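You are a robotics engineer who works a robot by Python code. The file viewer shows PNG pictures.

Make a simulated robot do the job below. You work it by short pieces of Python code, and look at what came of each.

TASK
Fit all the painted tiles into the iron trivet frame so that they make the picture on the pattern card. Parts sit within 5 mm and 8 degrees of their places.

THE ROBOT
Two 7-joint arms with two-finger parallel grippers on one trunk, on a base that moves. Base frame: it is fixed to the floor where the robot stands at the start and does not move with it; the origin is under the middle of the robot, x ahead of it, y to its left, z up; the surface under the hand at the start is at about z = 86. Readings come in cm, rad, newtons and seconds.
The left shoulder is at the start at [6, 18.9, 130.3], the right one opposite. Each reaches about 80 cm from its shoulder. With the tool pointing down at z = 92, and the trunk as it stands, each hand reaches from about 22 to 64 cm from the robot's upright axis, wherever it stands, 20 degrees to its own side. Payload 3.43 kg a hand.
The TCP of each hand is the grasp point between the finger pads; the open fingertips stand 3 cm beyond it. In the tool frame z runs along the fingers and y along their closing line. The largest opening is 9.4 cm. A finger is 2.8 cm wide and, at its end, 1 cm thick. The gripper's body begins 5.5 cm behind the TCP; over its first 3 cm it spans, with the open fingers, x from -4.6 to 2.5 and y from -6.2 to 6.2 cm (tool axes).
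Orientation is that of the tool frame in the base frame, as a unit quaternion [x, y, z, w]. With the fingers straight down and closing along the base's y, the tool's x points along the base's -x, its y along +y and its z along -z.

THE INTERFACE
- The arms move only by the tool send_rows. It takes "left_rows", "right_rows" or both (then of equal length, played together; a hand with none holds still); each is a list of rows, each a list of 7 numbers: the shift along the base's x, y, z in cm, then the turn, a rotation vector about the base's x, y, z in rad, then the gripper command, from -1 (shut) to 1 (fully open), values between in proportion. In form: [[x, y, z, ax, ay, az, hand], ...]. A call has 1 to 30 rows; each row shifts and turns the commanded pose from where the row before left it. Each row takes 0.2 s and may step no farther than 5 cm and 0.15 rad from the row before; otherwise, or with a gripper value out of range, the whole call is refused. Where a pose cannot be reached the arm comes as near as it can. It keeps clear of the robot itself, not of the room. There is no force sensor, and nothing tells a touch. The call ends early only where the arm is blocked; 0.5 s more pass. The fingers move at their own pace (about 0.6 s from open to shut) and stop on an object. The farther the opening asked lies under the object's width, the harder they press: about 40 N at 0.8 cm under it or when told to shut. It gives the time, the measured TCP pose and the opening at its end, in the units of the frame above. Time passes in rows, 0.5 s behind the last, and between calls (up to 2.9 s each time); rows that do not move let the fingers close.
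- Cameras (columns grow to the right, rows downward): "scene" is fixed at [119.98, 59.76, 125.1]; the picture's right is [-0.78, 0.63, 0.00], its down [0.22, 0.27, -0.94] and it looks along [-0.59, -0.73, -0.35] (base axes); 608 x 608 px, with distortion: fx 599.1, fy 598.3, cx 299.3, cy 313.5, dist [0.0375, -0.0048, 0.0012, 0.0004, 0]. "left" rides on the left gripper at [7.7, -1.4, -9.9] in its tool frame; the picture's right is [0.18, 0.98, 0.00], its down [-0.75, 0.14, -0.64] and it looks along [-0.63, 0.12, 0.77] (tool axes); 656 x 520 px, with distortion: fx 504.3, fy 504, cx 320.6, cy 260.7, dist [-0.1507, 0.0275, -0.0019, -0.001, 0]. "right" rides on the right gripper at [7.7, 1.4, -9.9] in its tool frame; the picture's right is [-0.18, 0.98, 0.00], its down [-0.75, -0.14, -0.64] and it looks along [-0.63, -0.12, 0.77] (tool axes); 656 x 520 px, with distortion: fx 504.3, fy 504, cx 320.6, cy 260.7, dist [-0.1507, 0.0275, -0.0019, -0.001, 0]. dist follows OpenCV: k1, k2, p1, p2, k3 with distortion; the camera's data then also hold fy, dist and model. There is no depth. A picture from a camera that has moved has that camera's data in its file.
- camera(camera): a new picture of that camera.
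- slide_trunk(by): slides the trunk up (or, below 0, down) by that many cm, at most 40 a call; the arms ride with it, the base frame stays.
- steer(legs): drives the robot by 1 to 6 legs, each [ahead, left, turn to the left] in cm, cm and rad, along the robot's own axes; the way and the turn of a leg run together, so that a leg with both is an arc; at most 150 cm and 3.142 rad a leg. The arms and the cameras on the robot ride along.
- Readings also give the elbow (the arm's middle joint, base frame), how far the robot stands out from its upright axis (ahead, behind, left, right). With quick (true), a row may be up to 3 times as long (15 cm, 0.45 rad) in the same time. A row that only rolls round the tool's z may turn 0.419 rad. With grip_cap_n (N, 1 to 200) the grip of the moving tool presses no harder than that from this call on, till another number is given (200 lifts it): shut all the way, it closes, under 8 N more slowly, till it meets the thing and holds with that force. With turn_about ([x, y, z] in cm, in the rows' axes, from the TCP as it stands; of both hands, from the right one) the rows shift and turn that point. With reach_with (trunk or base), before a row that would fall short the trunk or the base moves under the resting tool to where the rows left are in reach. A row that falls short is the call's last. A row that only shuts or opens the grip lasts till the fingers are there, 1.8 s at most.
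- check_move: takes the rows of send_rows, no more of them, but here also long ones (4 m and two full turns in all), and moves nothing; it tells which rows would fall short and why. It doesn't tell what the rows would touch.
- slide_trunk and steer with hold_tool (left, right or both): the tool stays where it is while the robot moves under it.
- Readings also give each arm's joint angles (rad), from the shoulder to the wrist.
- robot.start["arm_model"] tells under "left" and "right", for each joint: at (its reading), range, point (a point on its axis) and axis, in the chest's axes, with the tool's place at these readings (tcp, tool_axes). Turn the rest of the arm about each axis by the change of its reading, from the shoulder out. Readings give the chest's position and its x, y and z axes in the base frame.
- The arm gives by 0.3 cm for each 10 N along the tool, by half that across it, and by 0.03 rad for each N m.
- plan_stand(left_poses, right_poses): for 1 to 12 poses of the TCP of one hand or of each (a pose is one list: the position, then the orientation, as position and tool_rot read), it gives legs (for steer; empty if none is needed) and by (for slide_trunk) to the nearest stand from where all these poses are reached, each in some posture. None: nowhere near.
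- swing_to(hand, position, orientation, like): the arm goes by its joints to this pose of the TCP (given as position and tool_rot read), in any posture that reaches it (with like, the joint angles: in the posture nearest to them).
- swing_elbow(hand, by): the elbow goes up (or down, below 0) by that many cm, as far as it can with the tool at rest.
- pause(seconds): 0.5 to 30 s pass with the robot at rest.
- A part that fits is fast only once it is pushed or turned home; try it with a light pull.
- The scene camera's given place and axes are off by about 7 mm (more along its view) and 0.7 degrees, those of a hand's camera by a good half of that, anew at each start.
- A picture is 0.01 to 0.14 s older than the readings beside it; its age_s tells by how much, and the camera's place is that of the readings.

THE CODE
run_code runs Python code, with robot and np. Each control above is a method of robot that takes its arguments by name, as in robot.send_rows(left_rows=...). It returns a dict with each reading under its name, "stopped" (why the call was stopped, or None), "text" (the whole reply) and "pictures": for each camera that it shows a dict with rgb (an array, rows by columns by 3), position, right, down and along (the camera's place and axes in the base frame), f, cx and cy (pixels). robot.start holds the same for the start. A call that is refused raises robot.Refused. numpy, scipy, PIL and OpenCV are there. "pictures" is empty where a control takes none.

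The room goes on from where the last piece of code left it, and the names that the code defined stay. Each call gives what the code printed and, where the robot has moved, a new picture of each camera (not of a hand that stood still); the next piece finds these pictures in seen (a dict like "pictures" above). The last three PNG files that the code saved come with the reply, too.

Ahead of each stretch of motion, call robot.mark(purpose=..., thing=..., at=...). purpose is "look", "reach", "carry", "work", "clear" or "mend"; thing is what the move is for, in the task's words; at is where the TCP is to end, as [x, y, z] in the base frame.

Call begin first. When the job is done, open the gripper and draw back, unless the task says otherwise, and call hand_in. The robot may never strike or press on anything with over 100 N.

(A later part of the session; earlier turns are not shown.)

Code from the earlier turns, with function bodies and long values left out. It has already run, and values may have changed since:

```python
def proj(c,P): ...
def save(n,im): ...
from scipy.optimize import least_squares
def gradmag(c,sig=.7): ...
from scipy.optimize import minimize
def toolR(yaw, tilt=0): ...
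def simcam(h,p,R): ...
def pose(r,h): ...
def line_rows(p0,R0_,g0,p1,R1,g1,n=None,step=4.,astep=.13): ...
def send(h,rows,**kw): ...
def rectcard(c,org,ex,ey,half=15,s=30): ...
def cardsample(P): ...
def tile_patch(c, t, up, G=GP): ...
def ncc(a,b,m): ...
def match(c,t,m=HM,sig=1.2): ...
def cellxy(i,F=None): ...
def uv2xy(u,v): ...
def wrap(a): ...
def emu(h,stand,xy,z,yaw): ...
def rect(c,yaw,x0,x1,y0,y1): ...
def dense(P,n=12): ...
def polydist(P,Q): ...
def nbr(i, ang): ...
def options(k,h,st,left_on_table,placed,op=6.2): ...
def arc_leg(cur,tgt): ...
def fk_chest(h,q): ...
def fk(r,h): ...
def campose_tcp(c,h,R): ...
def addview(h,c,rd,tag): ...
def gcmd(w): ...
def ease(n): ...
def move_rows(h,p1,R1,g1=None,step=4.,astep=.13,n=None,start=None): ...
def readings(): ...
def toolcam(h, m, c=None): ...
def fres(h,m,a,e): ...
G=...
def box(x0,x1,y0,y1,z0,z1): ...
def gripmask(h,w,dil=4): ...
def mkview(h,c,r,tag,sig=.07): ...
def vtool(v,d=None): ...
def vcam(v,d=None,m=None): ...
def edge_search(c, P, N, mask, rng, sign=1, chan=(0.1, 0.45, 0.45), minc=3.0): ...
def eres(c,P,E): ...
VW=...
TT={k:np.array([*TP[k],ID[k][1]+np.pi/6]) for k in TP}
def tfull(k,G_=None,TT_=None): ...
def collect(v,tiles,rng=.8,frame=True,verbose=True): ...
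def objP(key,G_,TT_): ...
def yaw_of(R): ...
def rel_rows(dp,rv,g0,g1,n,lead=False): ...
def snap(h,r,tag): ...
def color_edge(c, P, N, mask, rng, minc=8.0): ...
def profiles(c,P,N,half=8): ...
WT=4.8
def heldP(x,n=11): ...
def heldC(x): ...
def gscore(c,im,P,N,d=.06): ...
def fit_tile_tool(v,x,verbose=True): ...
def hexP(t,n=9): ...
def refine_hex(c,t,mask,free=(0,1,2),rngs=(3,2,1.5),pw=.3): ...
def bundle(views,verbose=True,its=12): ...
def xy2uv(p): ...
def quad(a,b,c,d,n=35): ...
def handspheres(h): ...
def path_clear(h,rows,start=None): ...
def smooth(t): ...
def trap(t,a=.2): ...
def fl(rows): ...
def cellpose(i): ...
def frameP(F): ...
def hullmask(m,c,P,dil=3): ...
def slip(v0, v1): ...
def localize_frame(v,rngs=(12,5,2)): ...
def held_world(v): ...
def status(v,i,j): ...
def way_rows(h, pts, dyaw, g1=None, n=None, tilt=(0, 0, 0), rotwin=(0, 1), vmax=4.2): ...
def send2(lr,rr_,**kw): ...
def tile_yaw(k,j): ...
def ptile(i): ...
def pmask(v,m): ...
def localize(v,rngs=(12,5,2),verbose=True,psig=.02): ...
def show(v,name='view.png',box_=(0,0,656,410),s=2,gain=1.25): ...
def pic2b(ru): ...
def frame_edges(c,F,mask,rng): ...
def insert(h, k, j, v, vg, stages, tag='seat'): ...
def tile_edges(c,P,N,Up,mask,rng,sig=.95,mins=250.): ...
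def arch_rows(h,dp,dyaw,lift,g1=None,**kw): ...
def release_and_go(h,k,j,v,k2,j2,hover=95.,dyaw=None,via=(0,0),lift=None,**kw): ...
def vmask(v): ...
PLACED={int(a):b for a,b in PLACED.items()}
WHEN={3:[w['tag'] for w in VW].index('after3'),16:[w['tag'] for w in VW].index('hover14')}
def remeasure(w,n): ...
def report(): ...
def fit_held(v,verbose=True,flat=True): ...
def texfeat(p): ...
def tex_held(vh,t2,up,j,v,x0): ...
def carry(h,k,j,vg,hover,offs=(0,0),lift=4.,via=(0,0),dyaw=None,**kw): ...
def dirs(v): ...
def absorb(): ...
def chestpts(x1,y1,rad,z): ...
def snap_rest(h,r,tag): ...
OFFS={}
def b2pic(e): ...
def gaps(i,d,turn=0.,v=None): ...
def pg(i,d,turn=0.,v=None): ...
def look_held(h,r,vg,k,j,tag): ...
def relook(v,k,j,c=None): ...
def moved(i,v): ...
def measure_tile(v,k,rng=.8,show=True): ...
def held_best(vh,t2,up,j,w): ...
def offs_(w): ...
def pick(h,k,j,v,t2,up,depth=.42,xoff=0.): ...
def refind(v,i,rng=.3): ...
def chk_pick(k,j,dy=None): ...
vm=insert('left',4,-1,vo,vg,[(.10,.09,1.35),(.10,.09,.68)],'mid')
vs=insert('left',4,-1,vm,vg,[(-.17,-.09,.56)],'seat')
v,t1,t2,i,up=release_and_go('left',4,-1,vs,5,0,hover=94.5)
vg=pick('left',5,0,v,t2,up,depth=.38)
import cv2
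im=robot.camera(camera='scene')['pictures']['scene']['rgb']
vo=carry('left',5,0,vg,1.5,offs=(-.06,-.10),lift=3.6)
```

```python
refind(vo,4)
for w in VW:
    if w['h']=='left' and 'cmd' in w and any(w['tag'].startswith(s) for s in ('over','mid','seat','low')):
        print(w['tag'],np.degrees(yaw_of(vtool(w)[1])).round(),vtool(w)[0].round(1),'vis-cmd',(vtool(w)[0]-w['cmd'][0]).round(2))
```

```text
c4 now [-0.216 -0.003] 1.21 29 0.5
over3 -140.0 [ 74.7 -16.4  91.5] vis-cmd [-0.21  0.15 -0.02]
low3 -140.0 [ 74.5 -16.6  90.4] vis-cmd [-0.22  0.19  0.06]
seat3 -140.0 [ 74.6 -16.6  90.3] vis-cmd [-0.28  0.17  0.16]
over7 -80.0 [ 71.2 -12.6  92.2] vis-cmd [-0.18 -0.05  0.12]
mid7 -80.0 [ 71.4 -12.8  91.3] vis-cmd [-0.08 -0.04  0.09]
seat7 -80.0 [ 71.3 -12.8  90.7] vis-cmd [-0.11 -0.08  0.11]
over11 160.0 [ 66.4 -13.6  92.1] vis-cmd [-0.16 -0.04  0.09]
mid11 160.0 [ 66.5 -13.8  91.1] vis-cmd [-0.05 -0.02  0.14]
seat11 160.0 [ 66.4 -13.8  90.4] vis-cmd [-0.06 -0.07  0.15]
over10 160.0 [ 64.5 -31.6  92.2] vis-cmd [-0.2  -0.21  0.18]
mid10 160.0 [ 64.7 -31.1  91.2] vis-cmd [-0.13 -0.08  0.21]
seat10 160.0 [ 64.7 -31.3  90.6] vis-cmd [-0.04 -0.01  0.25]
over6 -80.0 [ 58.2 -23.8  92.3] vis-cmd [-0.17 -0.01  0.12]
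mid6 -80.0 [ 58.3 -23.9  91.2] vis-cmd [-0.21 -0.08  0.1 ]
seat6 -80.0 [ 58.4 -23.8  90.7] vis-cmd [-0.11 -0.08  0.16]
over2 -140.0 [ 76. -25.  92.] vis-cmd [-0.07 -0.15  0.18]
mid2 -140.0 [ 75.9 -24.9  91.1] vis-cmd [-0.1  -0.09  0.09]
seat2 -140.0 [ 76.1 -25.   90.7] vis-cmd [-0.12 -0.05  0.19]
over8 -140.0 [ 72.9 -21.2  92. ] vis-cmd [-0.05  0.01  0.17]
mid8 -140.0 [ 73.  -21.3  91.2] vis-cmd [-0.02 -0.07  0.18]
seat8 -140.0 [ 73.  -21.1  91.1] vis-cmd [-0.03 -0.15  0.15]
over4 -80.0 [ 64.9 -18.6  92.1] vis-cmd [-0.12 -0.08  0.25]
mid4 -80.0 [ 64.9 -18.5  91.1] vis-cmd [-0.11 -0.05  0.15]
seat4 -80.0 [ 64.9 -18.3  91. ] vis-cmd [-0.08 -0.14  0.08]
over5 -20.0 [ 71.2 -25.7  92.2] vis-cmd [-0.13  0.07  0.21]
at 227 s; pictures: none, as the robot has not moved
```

```python
from scipy.ndimage import gaussian_filter, map_coordinates
STEP=.05; ax_=np.arange(-2.8,2.801,STEP); GU,GR=np.meshgrid(-ax_,ax_,indexing='ij')   # rows: up, cols: right
def hexmask(w): return np.max([GR*np.cos(a)+GU*np.sin(a) for a in np.arange(6)*np.pi/3],0)<w/2
HM=hexmask(4.4)
def gridP(x,y,up,z):
    r=np.array([np.sin(up),-np.cos(up)]); u=np.array([np.cos(up),np.sin(up)])
    return np.stack([x+GR*r[0]+GU*u[0],y+GR*r[1]+GU*u[1],np.full(GR.shape,z)],-1)
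def samp(im,uv): return np.stack([map_coordinates(im[...,n],[uv[...,1],uv[...,0]],order=1,mode='nearest') for n in range(im.shape[2])],-1)
def feat(p,m):
    p=np.log(p+25); mm=m.astype(float)[...,None]
    def g(s): return gaussian_filter(p*mm,(s,s,0))/np.maximum(gaussian_filter(mm,(s,s,0)),1e-3)
    return (g(.8)-g(4))*mm
REF={}
def mkref(k):
    w=[w for w in VW if w['tag']==f'hover{k}'][-1]; c=vcam(w); t=tfull(k); t[3]=WT; E=w['edges'][k]
    def f(y): u=t.copy(); u[[0,1,2,4]]=y; return eres(c,hexP(u)[0],E)
    s=least_squares(f,t[[0,1,2,4]],loss='soft_l1',f_scale=.3); x,y,a,z=s.x
    REF[k]=samp(c['rgb'].astype(float),proj(c,gridP(x,y,a-np.pi/6,z))); return np.median(np.abs(s.fun))
for i,k in PLACED.items():
    try: print(i,k,round(mkref(k),2),end=' | ')
    except Exception as e: print(i,k,'none',e)
save('refs.png',np.hstack([REF[k] for i,k in sorted(PLACED.items())][:14]).astype(np.uint8))
def texfit(v,i,t0=None,verbose=True):
    k=PLACED[i]; c=vcam(v); im=c['rgb'].astype(float); m=vmask(v); F=G['frame'][2]; z=G['ptop'][0]
    y0=np.r_[cellpose(i),0.] if t0 is None else np.array(t0,float)
    uv=proj(c,gridP(y0[0],y0[1],F,z)); ok=(uv[...,0]>5)&(uv[...,0]<650)&(uv[...,1]>5)&(uv[...,1]<514)&HM
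    md=cv2.dilate(m.astype(np.uint8),np.ones((9,9),np.uint8)); ok[ok]=md[uv[ok][:,1].astype(int),uv[ok][:,0].astype(int)]==0
    if ok.sum()<.2*HM.sum(): return None
    ref=feat(REF[k],ok)
    def cost(y):
        f=feat(samp(im,proj(c,gridP(y[0],y[1],F+y[2]/2,z))),ok); return -(f*ref).sum()/np.sqrt((f*f).sum()*(ref*ref).sum())
    s=minimize(cost,y0,method='Nelder-Mead',options=dict(initial_simplex=y0+np.vstack([np.zeros(3),np.eye(3)*.06]),xatol=.002,fatol=1e-5))
    return s.x[:2],s.x[2]/2,-s.fun,ok.sum()/HM.sum()
def texall(v,ids=None):
    out={}
    for i in (ids or sorted(PLACED)):
        if PLACED[i] not in REF: continue
        r=texfit(v,i)
        if r is None: continue
        out[i]=r; print(f'c{i}: tex',b2pic(r[0]-cellpose(i)).round(3),'turn',np.degrees(r[1]).round(2),'ncc',round(r[2],2),'vis',round(r[3],2),'| stored',b2pic(TT[('p',i)][:2]-cellpose(i)).round(3))
    return out
print(); o=texall(vo)
```

```text
3 12 0.07 | 16 16 0.08 | 17 14 0.07 | 15 15 0.1 | 6 13 0.14 | 8 17 0.38 | 2 18 0.09 | 0 19 0.1 | 7 7 0.09 | 12 11 0.08 | 11 10 0.22 | 18 6 0.07 | 1 2 0.14 | 4 8 0.18 | 13 4 0.09 | 
c1: tex [0.048 0.024] turn 0.02 ncc 0.98 vis 0.53 | stored [0.048 0.033]
c2: tex [0.034 0.036] turn 0.2 ncc 0.99 vis 0.32 | stored [0.015 0.056]
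c3: tex [-0.038 -0.044] turn 0.17 ncc 0.97 vis 1.0 | stored [-0.024 -0.01 ]
c4: tex [-0.074  0.079] turn 0.85 ncc 0.97 vis 0.43 | stored [-0.216 -0.003]
c6: tex [-0.047  0.035] turn -0.04 ncc 0.97 vis 0.62 | stored [-0.043  0.018]
c8: tex [0.044 0.048] turn -0.21 ncc 0.99 vis 0.99 | stored [0.061 0.052]
c11: tex [0.001 0.05 ] turn 0.45 ncc 0.59 vis 0.38 | stored [0.001 0.07 ]
at 227 s; pictures: refs.png
```

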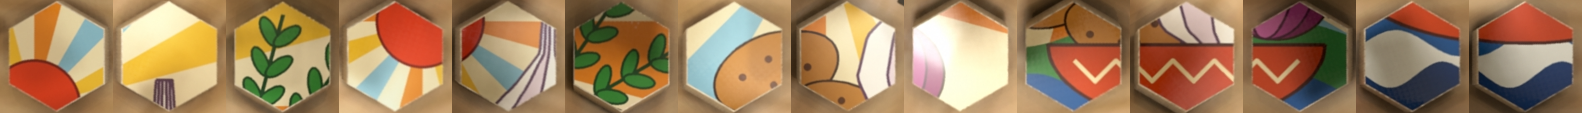

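```python
def adopt(o,ids):
    for i in ids: TT[('p',i)]=np.r_[o[i][0],G['frame'][2]+np.pi/6+o[i][1]]
adopt(o,[4]); vo['pt'].pop(4,None)
vm=insert('left',5,0,vo,vg,[(-.125,-.15,1.35),(-.125,-.15,.62)],'mid'); offs_(vm); o=texall(vm,[1,2,4,6,8])
```

```text
tile-cell xy [-0.106  0.213] (right,up [-0.164 -0.173]) yaw 0.12 above seat 1.491 tilt [ 0.0014 -0.0014]
left t 229.0 stopped None pos [ 71.13 -25.78  91.29] err [-0.21  0.04  0.17] rot err [-0.001 -0.003 -0.002] w 4.73 pics []
slip (array([ 0.01, -0.18]), np.float64(0.98))
mid5 d [-0.026 -0.061  0.016  0.002  0.     0.001] rim 0 tiles {3: (43, 0.16, (0.01, 0.03, 0.0)), 6: (28, 0.15, (0.02, -0.03, 0.0)), 8: (34, 0.4, (-0.01, 0.02, 0.0)), 2: (18, 0.26, (-0.01, -0.07, 0.0)), 0: (16, 0.07, (0.01, 0.0, -0.0)), 11: (21, 0.2, (-0.01, 0.01, -0.0)), 1: (23, 0.11, (0.01, -0.0, -0.0)), 4: (26, 0.22, (0.0, -0.03, 0.0)), 13: (11, 0.12, (-0.03, 0.04, 0.0))}
  tile-cell xy [-0.158  0.105] (right,up [-0.044 -0.184]) yaw 0.15 above seat 0.616 tilt [ 0.003  -0.0013]
  gaps at [-0.044 -0.184] {'R6': 0.102, 'UR2': 0.36, 'UL1': 0.235, 'L4': 0.066}
  commanded [ 0.008 -0.044 -0.871] moved [-0.052 -0.108 -0.876] fk [-0.019 -0.137 -0.876]
  joints [-0.276, 0.773, 1.098, 0.974, 0.002, 0.293, 0.627] fk-cmd [-0.24  0.2   0.16] vis-cmd [-0.2   0.    0.21]
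c1: tex [0.062 0.035] turn 0.06 ncc 0.97 vis 0.62 | stored [0.048 0.033]
c2: tex [0.054 0.038] turn 0.11 ncc 0.99 vis 0.42 | stored [0.015 0.056]
c4: tex [-0.072  0.087] turn 0.73 ncc 0.97 vis 0.4 | stored [-0.074  0.079]
c6: tex [-0.025  0.032] turn -0.06 ncc 0.97 vis 0.55 | stored [-0.043  0.018]
c8: tex [0.033 0.053] turn -0.31 ncc 0.98 vis 0.93 | stored [0.061 0.052]
at 229 s; pictures: scene, left, view.png
```

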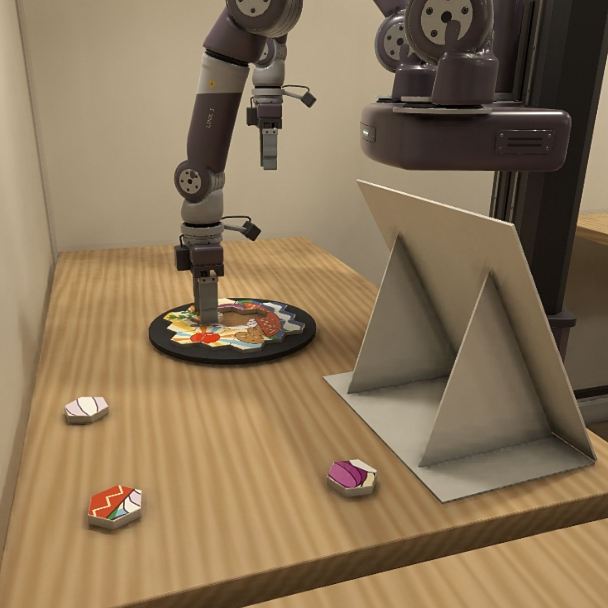

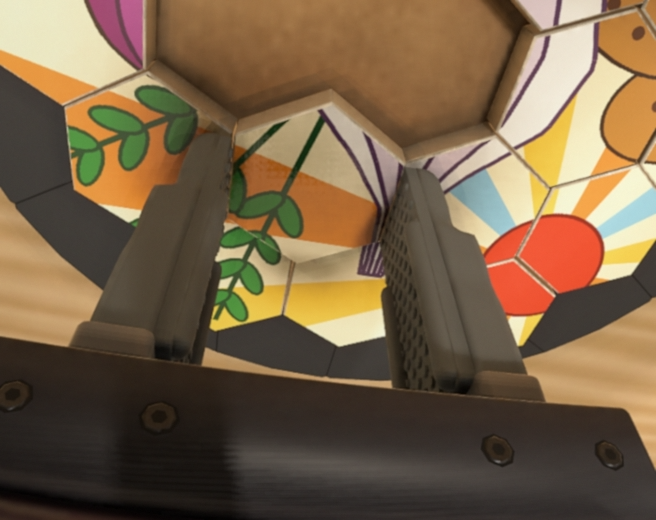

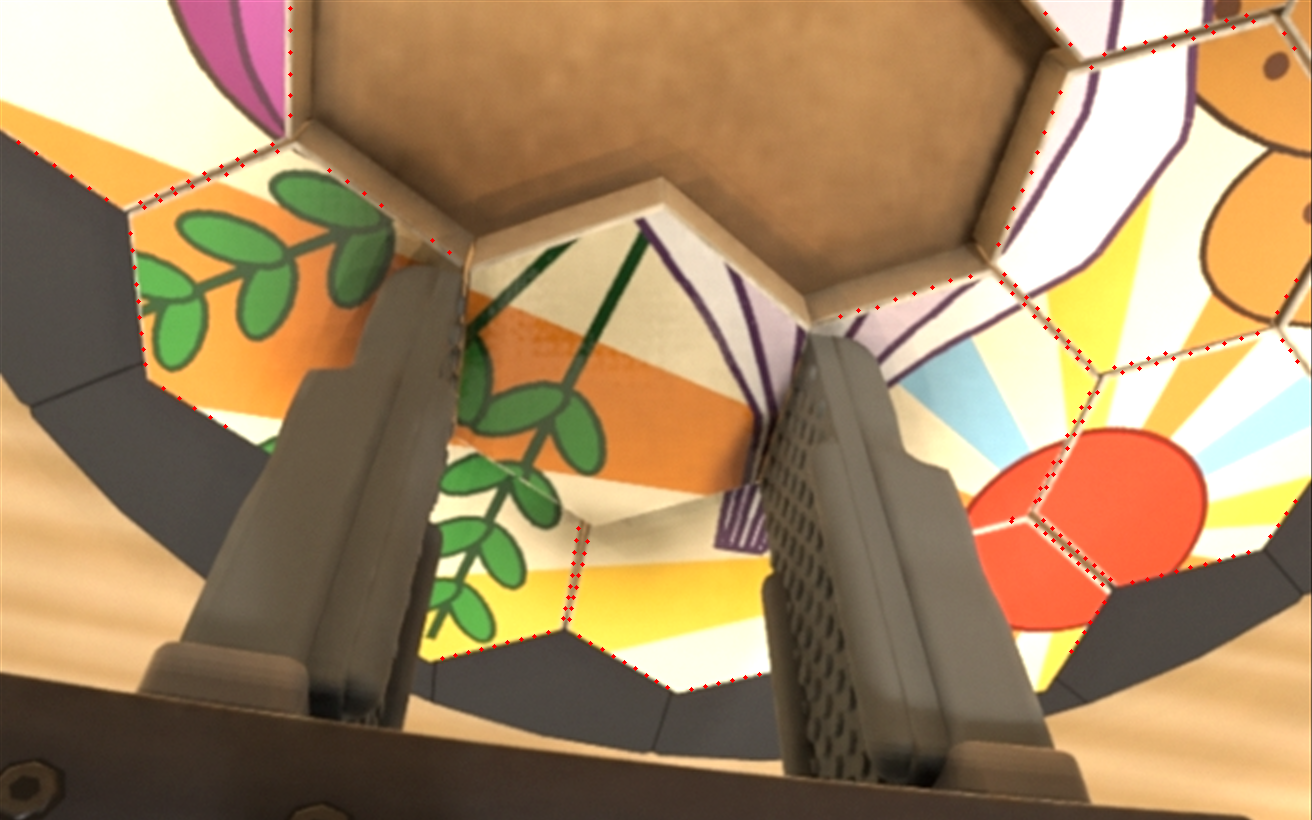

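```python
vs=insert('left',5,0,vm,vg,[(.10,.18,.42)],'seat'); offs_(vs); o=texall(vs,[1,2,4,6,8])
```

```text
tile-cell xy [-0.158  0.105] (right,up [-0.044 -0.184]) yaw 0.15 above seat 0.616 tilt [ 0.003  -0.0013]
left t 229.7 stopped None pos [ 71.57 -26.06  91.04] err [-0.06  0.02  0.12] rot err [0.006 0.002 0.002] w 4.73 pics []
slip (array([ 0.05, -0.2 ]), np.float64(0.98))
seat5 d [-0.03   0.022 -0.012  0.     0.    -0.   ] rim 0 tiles {3: (38, 0.11, (-0.01, 0.03, -0.0)), 6: (30, 0.16, (0.02, -0.05, -0.0)), 8: (27, 0.62, (0.01, 0.0, -0.01)), 2: (17, 0.23, (-0.01, -0.07, 0.0)), 0: (19, 0.08, (-0.01, -0.0, 0.0)), 11: (20, 0.18, (-0.01, 0.02, 0.0)), 1: (19, 0.16, (0.01, 0.02, -0.0)), 4: (27, 0.26, (-0.0, -0.01, 0.01))}
  tile-cell xy [ 0.122 -0.09 ] (right,up [0.043 0.145]) yaw 0.23 above seat 0.361 tilt [-0.0016  0.0044]
  gaps at [0.043 0.145] {'R6': 0.03, 'UR2': 0.035, 'UL1': 0.0, 'L4': 0.173}
  commanded [ 0.293 -0.26  -0.196] moved [ 0.28  -0.195 -0.255] fk [ 0.301 -0.354 -0.16 ]
  joints [-0.272, 0.799, 1.079, 0.953, 0.0, 0.316, 0.628] fk-cmd [-0.23  0.1   0.2 ] vis-cmd [-0.2   0.05  0.15]
c1: tex [0.019 0.038] turn -0.32 ncc 0.97 vis 0.57 | stored [0.048 0.033]
c2: tex [0.051 0.05 ] turn -0.09 ncc 0.99 vis 0.42 | stored [0.015 0.056]
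c4: tex [-0.069  0.08 ] turn 0.73 ncc 0.96 vis 0.48 | stored [-0.074  0.079]
c6: tex [-0.006  0.035] turn -0.12 ncc 0.97 vis 0.58 | stored [-0.043  0.018]
c8: tex [0.04  0.051] turn -0.31 ncc 0.98 vis 0.85 | stored [0.061 0.052]
at 230 s; pictures: scene, left, view.png
```

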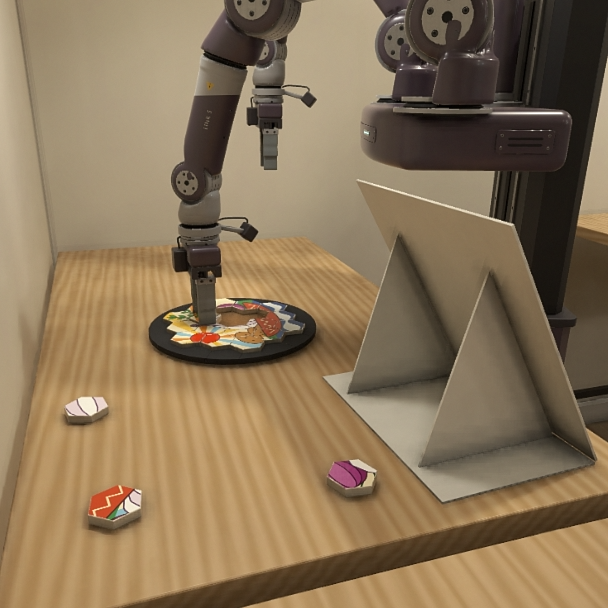

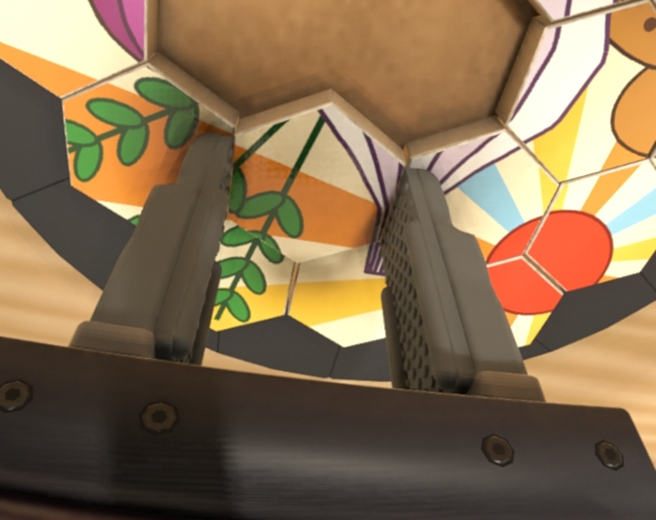

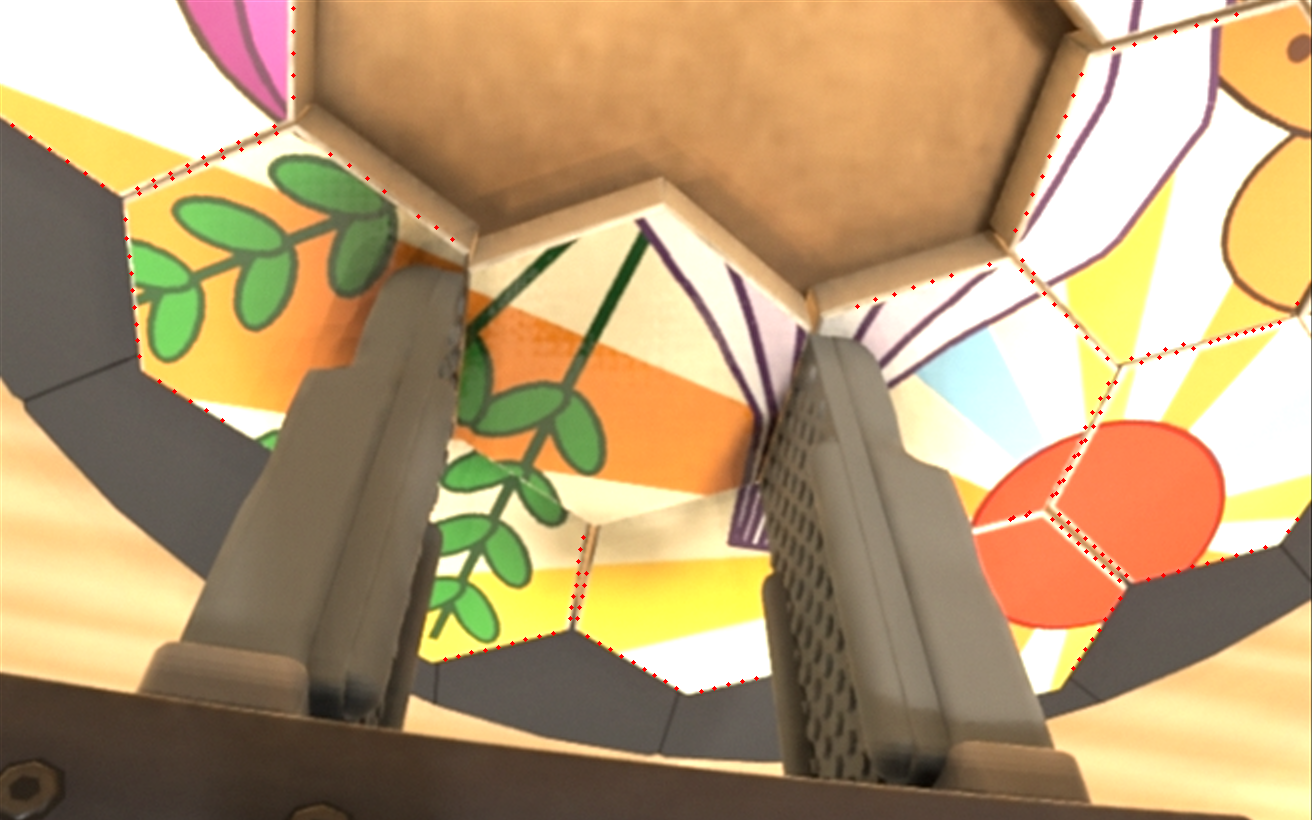

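```python
adopt(o,[1,2,6]); 
for c_ in (1,2,6): moved(c_,vs)
v,t1,t2,i,up=release_and_go('left',5,0,vs,1,3,hover=94.5); WHEN[5]=len(VW)-1; mkref(5)
print(t1,t2,i,np.degrees(up))
```

```text
go 17 rows, turn -37.0 clear (15.0, 1.8) every row is in reach
left t 230.8 stopped None pos [ 71.43 -26.19  91.78] err [-0.2  -0.11  0.06] rot err [ 0.001 -0.003 -0.006] w 5.94 pics []
left t 235.1 stopped None pos [102.99  10.15  94.53] err [ 0.06 -0.23  0.18] rot err [ 0.003  0.001 -0.001] w 5.94 pics []
t1 at [102.73  10.41] moved [ 0.01 -0.03] mad 0.22 54 | free z [102.75  10.39] 87.12 0.11 | match c 14 0.98 next 0.57 up 122.7 was 123.0
[102.73432704  10.40663133   2.66587751   4.8         87.17516494] [102.75051157  10.38777489   2.66488065   4.8         87.11770143] 14 482.7435299625955
at 235 s; pictures: scene, left, tile.png
```

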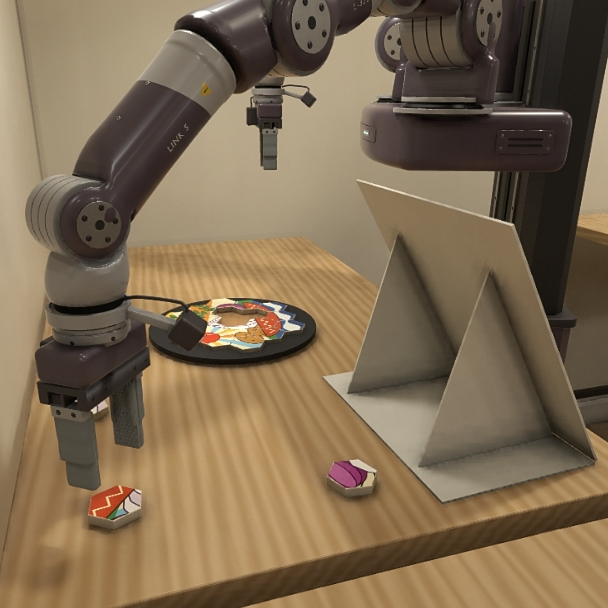

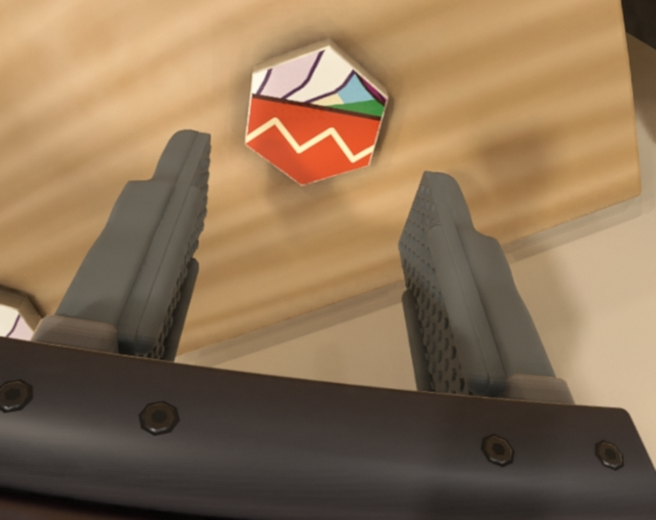

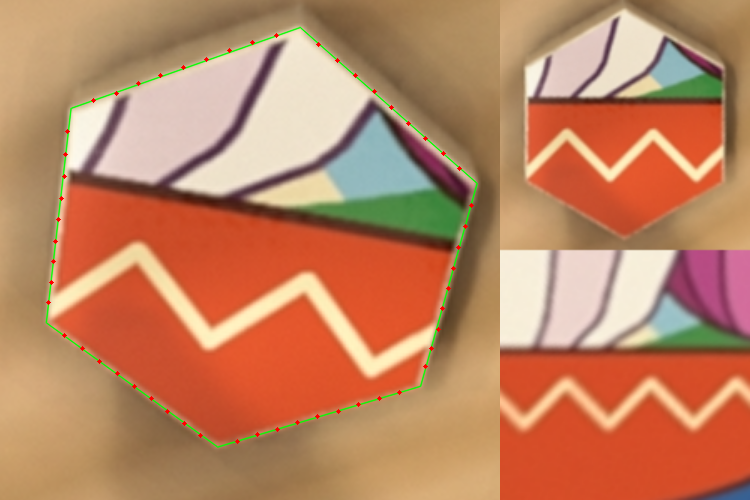

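```python
vg=pick('left',1,3,v,t2,up,depth=.40); print(vg['held']); mkref(1)
```

```text
pick [-0.18  0.22 -4.8 ] [ 0.001 -0.004  0.001] hover fk-cmd [-0.02 -0.18  0.17]
  clear (24.2, 1.9) every row is in reach
left t 238.1 stopped None pos [102.51  10.52  89.79] err [-0.23 -0.08  0.23] rot err [ 0.004 -0.001 -0.005] w 4.76 pics []
held [-0.14  -0.004  2.572  0.     0.001  0.   ] [(11, -0.44), (11, -0.07), (11, 0.15), (7, -0.2), (11, -0.13), (11, 0.13)] mad 0.2 score 39.2
  tex [-0.129 -0.001  2.559 -0.001  0.001  0.   ] 0.96
fk moved [-0.32  0.26 -4.77]
[-0.13436524 -0.00256484  2.56513675 -0.00035921  0.00059983  0.00044992]
at 238 s; pictures: scene, left, held.png
```

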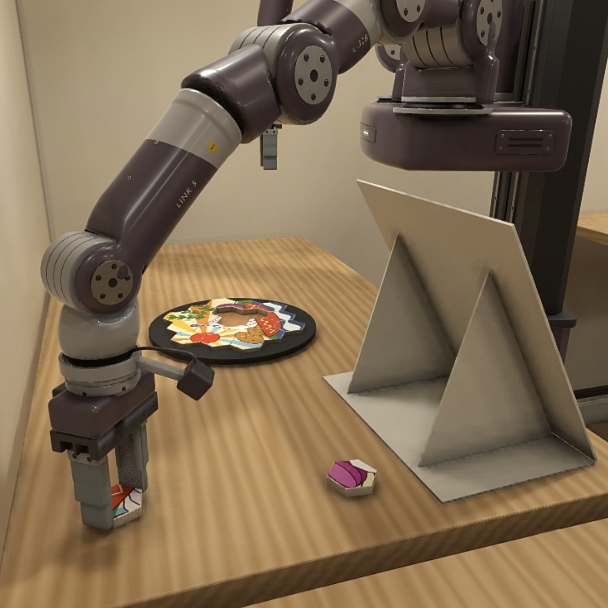

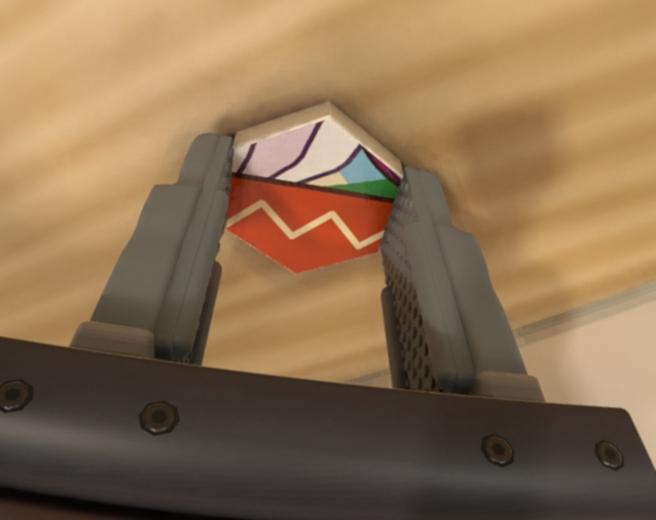

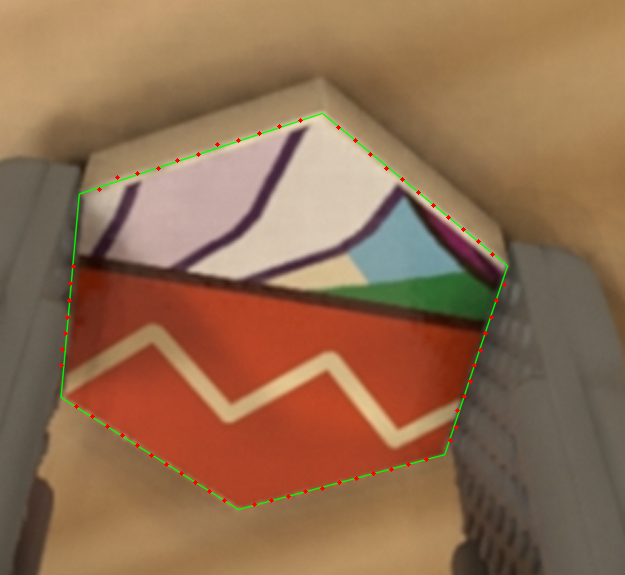

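```python
OFFS['left']=np.array([-.11,-.06,.18])
vo=carry('left',1,3,vg,1.5,offs=(-.04,.11),lift=4.,dyaw=-143); offs_(vo); o=texall(vo)
```

```text
carry 23 rows, turn -143.0 clear (12.9, 2.1) every row is in reach
left t 243.6 stopped None pos [ 63.46 -23.1   92.15] err [-0.08 -0.14  0.28] rot err [0.002 0.001 0.002] w 4.76 pics []
slip (array([ 0.05, -0.07]), np.float64(0.91))
over1 d [-0.024 -0.031 -0.026  0.001 -0.001 -0.   ] rim 0 tiles {16: (30, 0.09, (-0.01, -0.0, -0.0)), 17: (15, 0.09, (0.01, 0.03, 0.0)), 15: (27, 0.12, (-0.0, -0.03, 0.0)), 6: (6, 0.09, (0.03, -0.01, 0.0)), 8: (18, 0.2, (0.01, -0.02, 0.0)), 12: (19, 0.36, (-0.0, 0.01, 0.01)), 11: (48, 0.12, (-0.01, -0.0, -0.0)), 18: (18, 0.19, (-0.0, 0.02, -0.0)), 13: (29, 0.2, (-0.02, 0.0, 0.0))}
  tile-cell xy [ 0.161 -0.135] (right,up [0.072 0.197]) yaw 0.28 above seat 1.575 tilt [-0.0018  0.0062]
  gaps at [0.072 0.197] {'R15': 0.057, 'L13': 0.235, 'DL17': 0.338, 'DR18': 0.231}
  joints [-0.435, 0.644, 1.148, 1.243, 0.005, 0.112, -2.351] fk-cmd [-0.1  -0.23  0.35] vis-cmd [-0.06 -0.21  0.25]
c8: tex [0.053 0.063] turn -0.42 ncc 0.97 vis 0.46 | stored [0.061 0.052]
c11: tex [0.004 0.056] turn 0.13 ncc 0.69 vis 0.99 | stored [0.001 0.07 ]
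c12: tex [-0.025  0.118] turn -0.14 ncc 0.98 vis 0.46 | stored [-0.    0.09]
c13: tex [-0.089 -0.039] turn 0.14 ncc 0.95 vis 0.54 | stored [-0.089 -0.025]
c15: tex [ 0.039 -0.013] turn -0.35 ncc 0.96 vis 0.36 | stored [ 0.018 -0.038]
c16: tex [-0.034 -0.011] turn 0.47 ncc 0.97 vis 0.54 | stored [-0.039 -0.02 ]
c17: tex [-0.029  0.026] turn -0.76 ncc 0.98 vis 0.32 | stored [-0.071  0.002]
c18: tex [-0.015 -0.012] turn -0.33 ncc 0.97 vis 0.52 | stored [0.036 0.002]
at 244 s; pictures: scene, left, view.png
```

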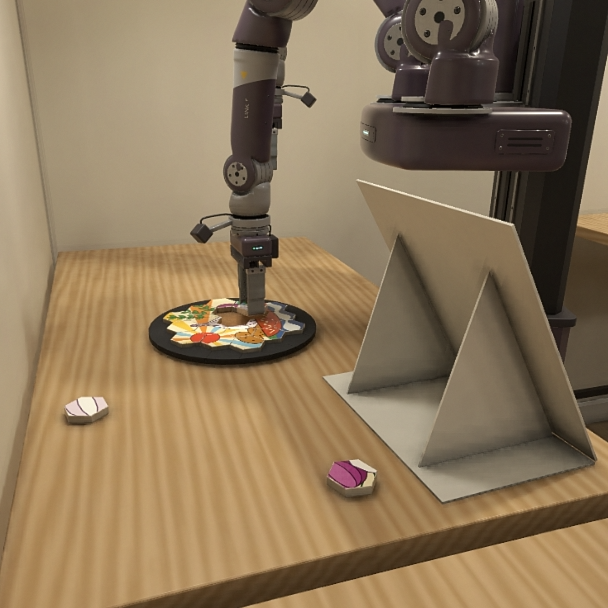

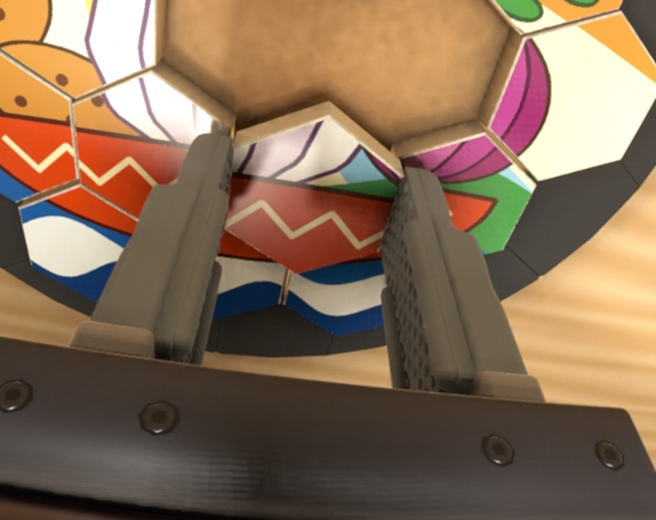

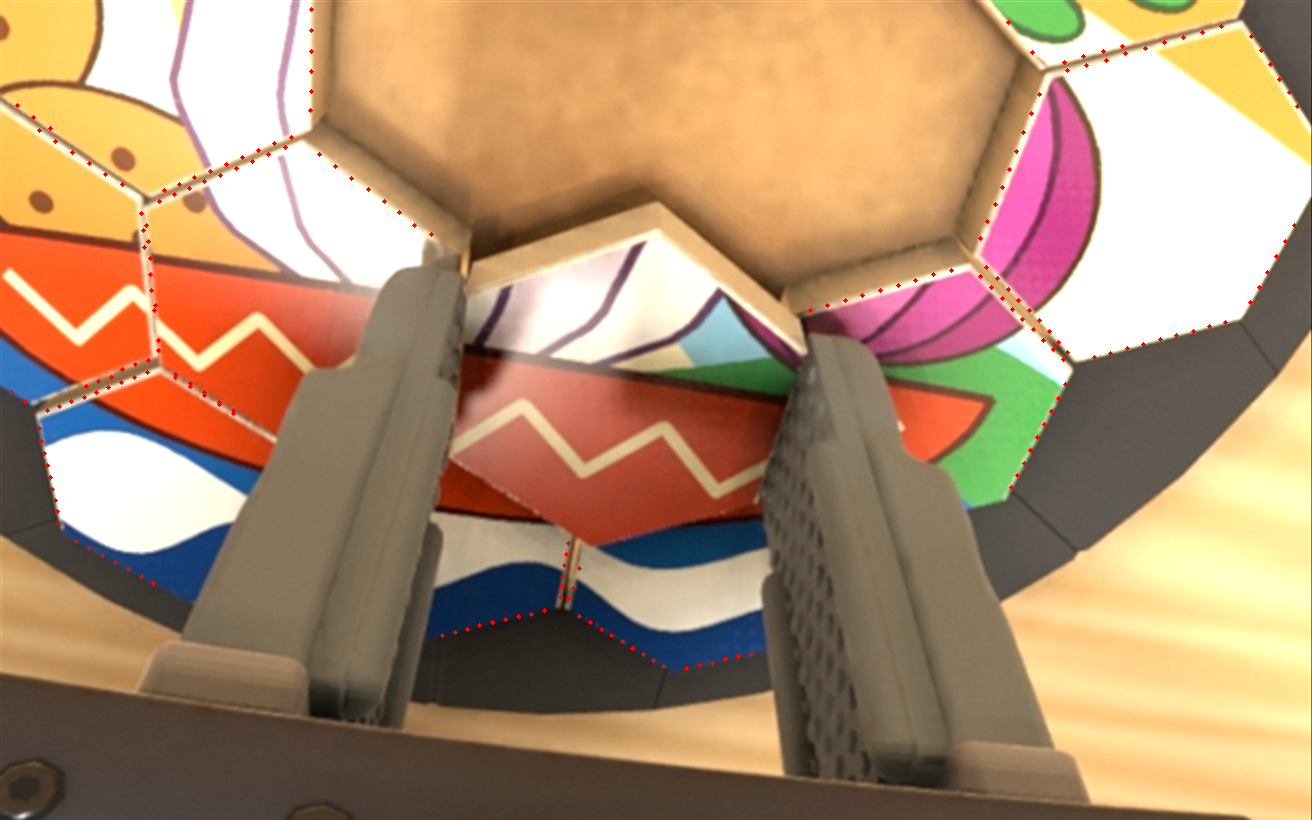

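```python
adopt(o,[12,13,15,17,18])
vm=insert('left',1,3,vo,vg,[(.06,.14,1.35),(.06,.12,.70)],'mid'); offs_(vm); o=texall(vm,[13,15,17,18])
```

```text
tile-cell xy [ 0.161 -0.135] (right,up [0.072 0.197]) yaw 0.28 above seat 1.575 tilt [-0.0018  0.0062]
left t 244.4 stopped None pos [ 63.45 -23.06  91.17] err [-0.02 -0.14  0.18] rot err [ 0.001 -0.005 -0.001] w 4.76 pics []
slip (array([ 0.03, -0.07]), np.float64(0.91))
mid1 d [-0.021 -0.036  0.029 -0.    -0.002  0.   ] rim 0 tiles {16: (28, 0.1, (-0.01, 0.0, 0.0)), 17: (16, 0.17, (0.0, 0.07, 0.01)), 15: (25, 0.26, (0.0, 0.01, 0.01)), 6: (12, 0.09, (-0.06, -0.1, 0.0)), 8: (20, 0.15, (0.02, -0.01, 0.0)), 12: (24, 0.09, (0.0, 0.03, 0.0)), 11: (40, 0.19, (0.01, 0.0, -0.0)), 18: (23, 0.19, (-0.0, -0.03, 0.0)), 13: (28, 0.29, (-0.0, -0.0, 0.0))}
  tile-cell xy [ 0.12  -0.007] (right,up [-0.035  0.115]) yaw -0.14 above seat 0.686 tilt [0.005  0.0028]
  gaps at [-0.035  0.115] {'R15': 0.147, 'L13': 0.132, 'DL17': 0.211, 'DR18': 0.217}
  commanded [-0.068  0.037 -0.875] moved [-0.041  0.128 -0.889] fk [-0.083  0.175 -0.919]
  joints [-0.438, 0.674, 1.154, 1.223, -0.04, 0.091, -2.311] fk-cmd [-0.12 -0.09  0.3 ] vis-cmd [-0.05 -0.11  0.24]
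c13: tex [-0.096 -0.041] turn 0.08 ncc 0.97 vis 0.48 | stored [-0.089 -0.039]
c15: tex [ 0.029 -0.007] turn -0.02 ncc 0.97 vis 0.36 | stored [ 0.039 -0.013]
c17: tex [-0.053  0.021] turn -0.02 ncc 0.98 vis 0.43 | stored [-0.029  0.026]
c18: tex [-0.015  0.002] turn -0.18 ncc 0.98 vis 0.6 | stored [-0.015 -0.012]
at 244 s; pictures: scene, left, view.png
```

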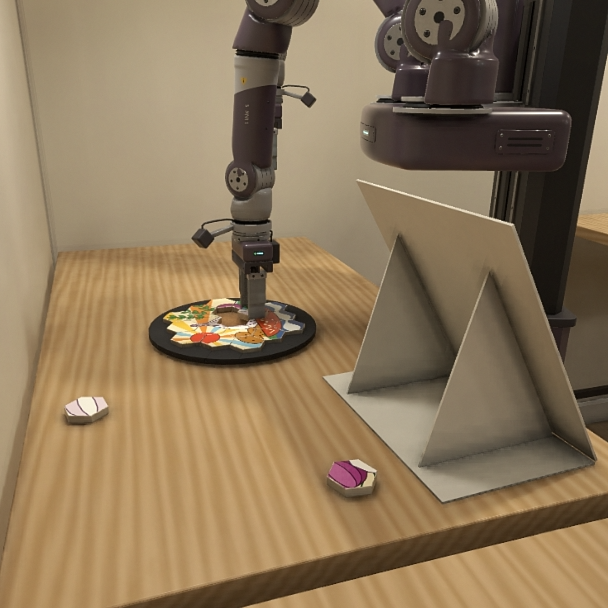

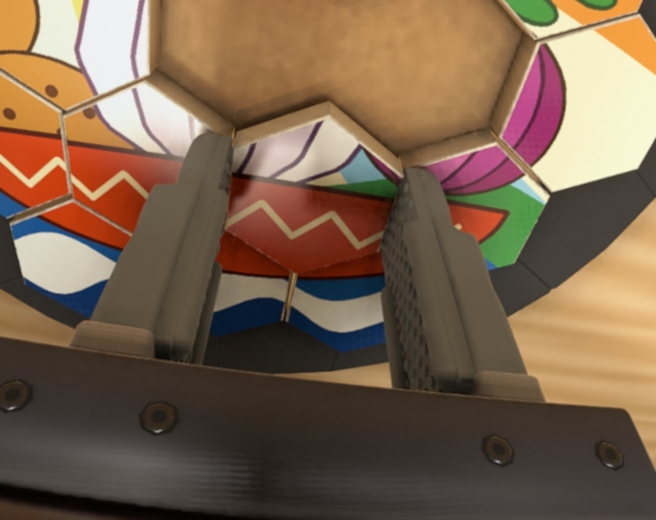

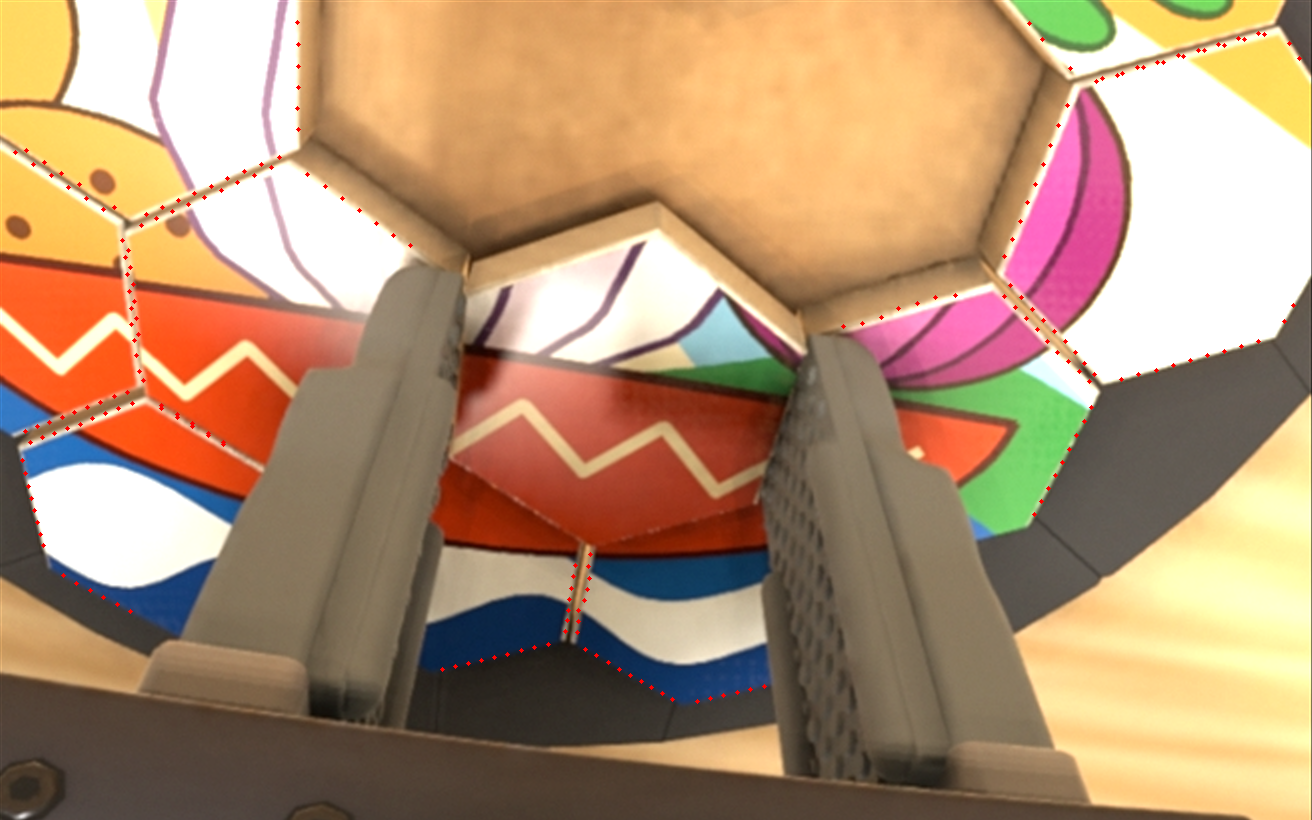

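```python
vs=insert('left',1,3,vm,vg,[(0.0,-.19,.59)],'seat'); offs_(vs); o=texall(vs,[13,15,17,18])
```

```text
tile-cell xy [ 0.12  -0.007] (right,up [-0.035  0.115]) yaw -0.14 above seat 0.686 tilt [0.005  0.0028]
left t 244.9 stopped None pos [ 63.18 -23.    91.2 ] err [ 0.01 -0.15  0.3 ] rot err [-0.001 -0.007 -0.003] w 4.76 pics []
slip (array([ 0.03, -0.06]), np.float64(0.91))
seat1 d [-0.025  0.015  0.    -0.    -0.003 -0.   ] rim 0 tiles {16: (29, 0.07, (-0.01, -0.0, 0.0)), 17: (16, 0.09, (0.01, 0.05, 0.01)), 15: (28, 0.35, (-0.0, 0.01, 0.01)), 6: (11, 0.08, (0.02, -0.01, -0.0)), 8: (20, 0.16, (0.01, -0.03, 0.0)), 12: (23, 0.13, (0.0, 0.02, 0.0)), 11: (36, 0.17, (-0.01, -0.0, -0.01)), 18: (18, 0.18, (-0.01, -0.02, -0.0)), 13: (29, 0.18, (-0.01, -0.0, 0.0))}
  tile-cell xy [-0.142  0.029] (right,up [ 0.022 -0.143]) yaw -0.25 above seat 0.609 tilt [0.0083 0.0013]
  gaps at [ 0.022 -0.143] {'R15': 0.084, 'L13': 0.184, 'DL17': 0.0, 'DR18': -0.034}
  commanded [-0.298  0.072 -0.096] moved [-0.262  0.035 -0.077] fk [-0.297  0.033 -0.081]
  joints [-0.447, 0.672, 1.161, 1.223, -0.052, 0.084, -2.292] fk-cmd [-0.12 -0.13  0.32] vis-cmd [-0.02 -0.14  0.26]
c13: tex [-0.089 -0.042] turn 0.06 ncc 0.97 vis 0.53 | stored [-0.089 -0.039]
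c15: tex [ 0.037 -0.02 ] turn -0.1 ncc 0.97 vis 0.4 | stored [ 0.039 -0.013]
c17: tex [-0.038  0.022] turn -0.45 ncc 0.98 vis 0.39 | stored [-0.029  0.026]
c18: tex [ 0.019 -0.027] turn -0.59 ncc 0.98 vis 0.57 | stored [-0.015 -0.012]
at 245 s; pictures: scene, view.png
```

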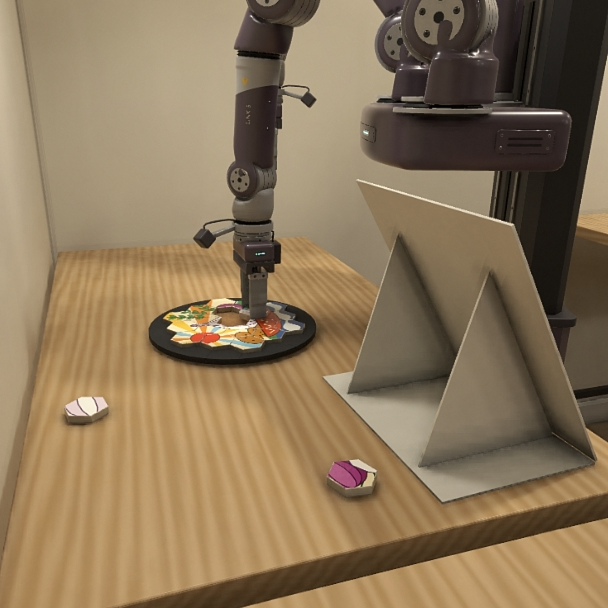

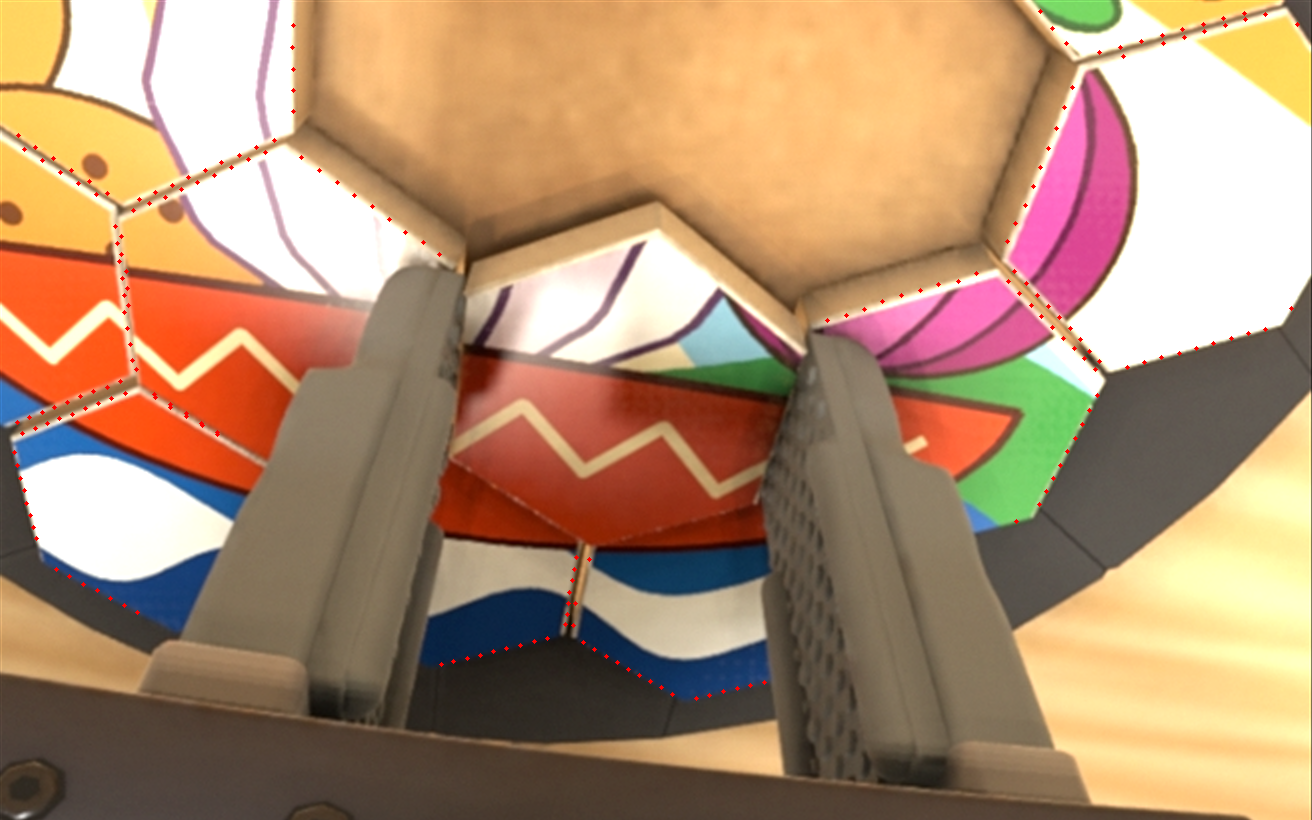

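```python
adopt(o,[13,15,17,18])
p,R=vtool(vs); tg=np.r_[TT[9][:2],94.5]; dy=wrap(tile_yaw(9,3)-yaw_of(R)); print(np.degrees(dy),tg)
for via in [(0,0),(3,-1.2),(6,-2.5),(9,-4),(12,-5)]:
    rows=arch_rows('left',tg-p-[0,0,.8],dy,3.,via=via); rows=[[0,0,.8,0,0,0,0]]+rows
    print(via,len(rows),path_clear('left',rows),robot.check_move(left_rows=fl(rows))['text'][:80])
```

```text
112.99729834441219 [81.46747953 21.31090813 94.5       ]
(0, 0) 19 (3.1, 23.8) every row is in reach
(3, -1.2) 19 (4.7, 23.0) every row is in reach
(6, -2.5) 20 (4.7, 20.4) every row is in reach
(9, -4) 21 (4.7, 17.4) every row is in reach
(12, -5) 22 (4.7, 14.3) every row is in reach
at 245 s; pictures: scene
```

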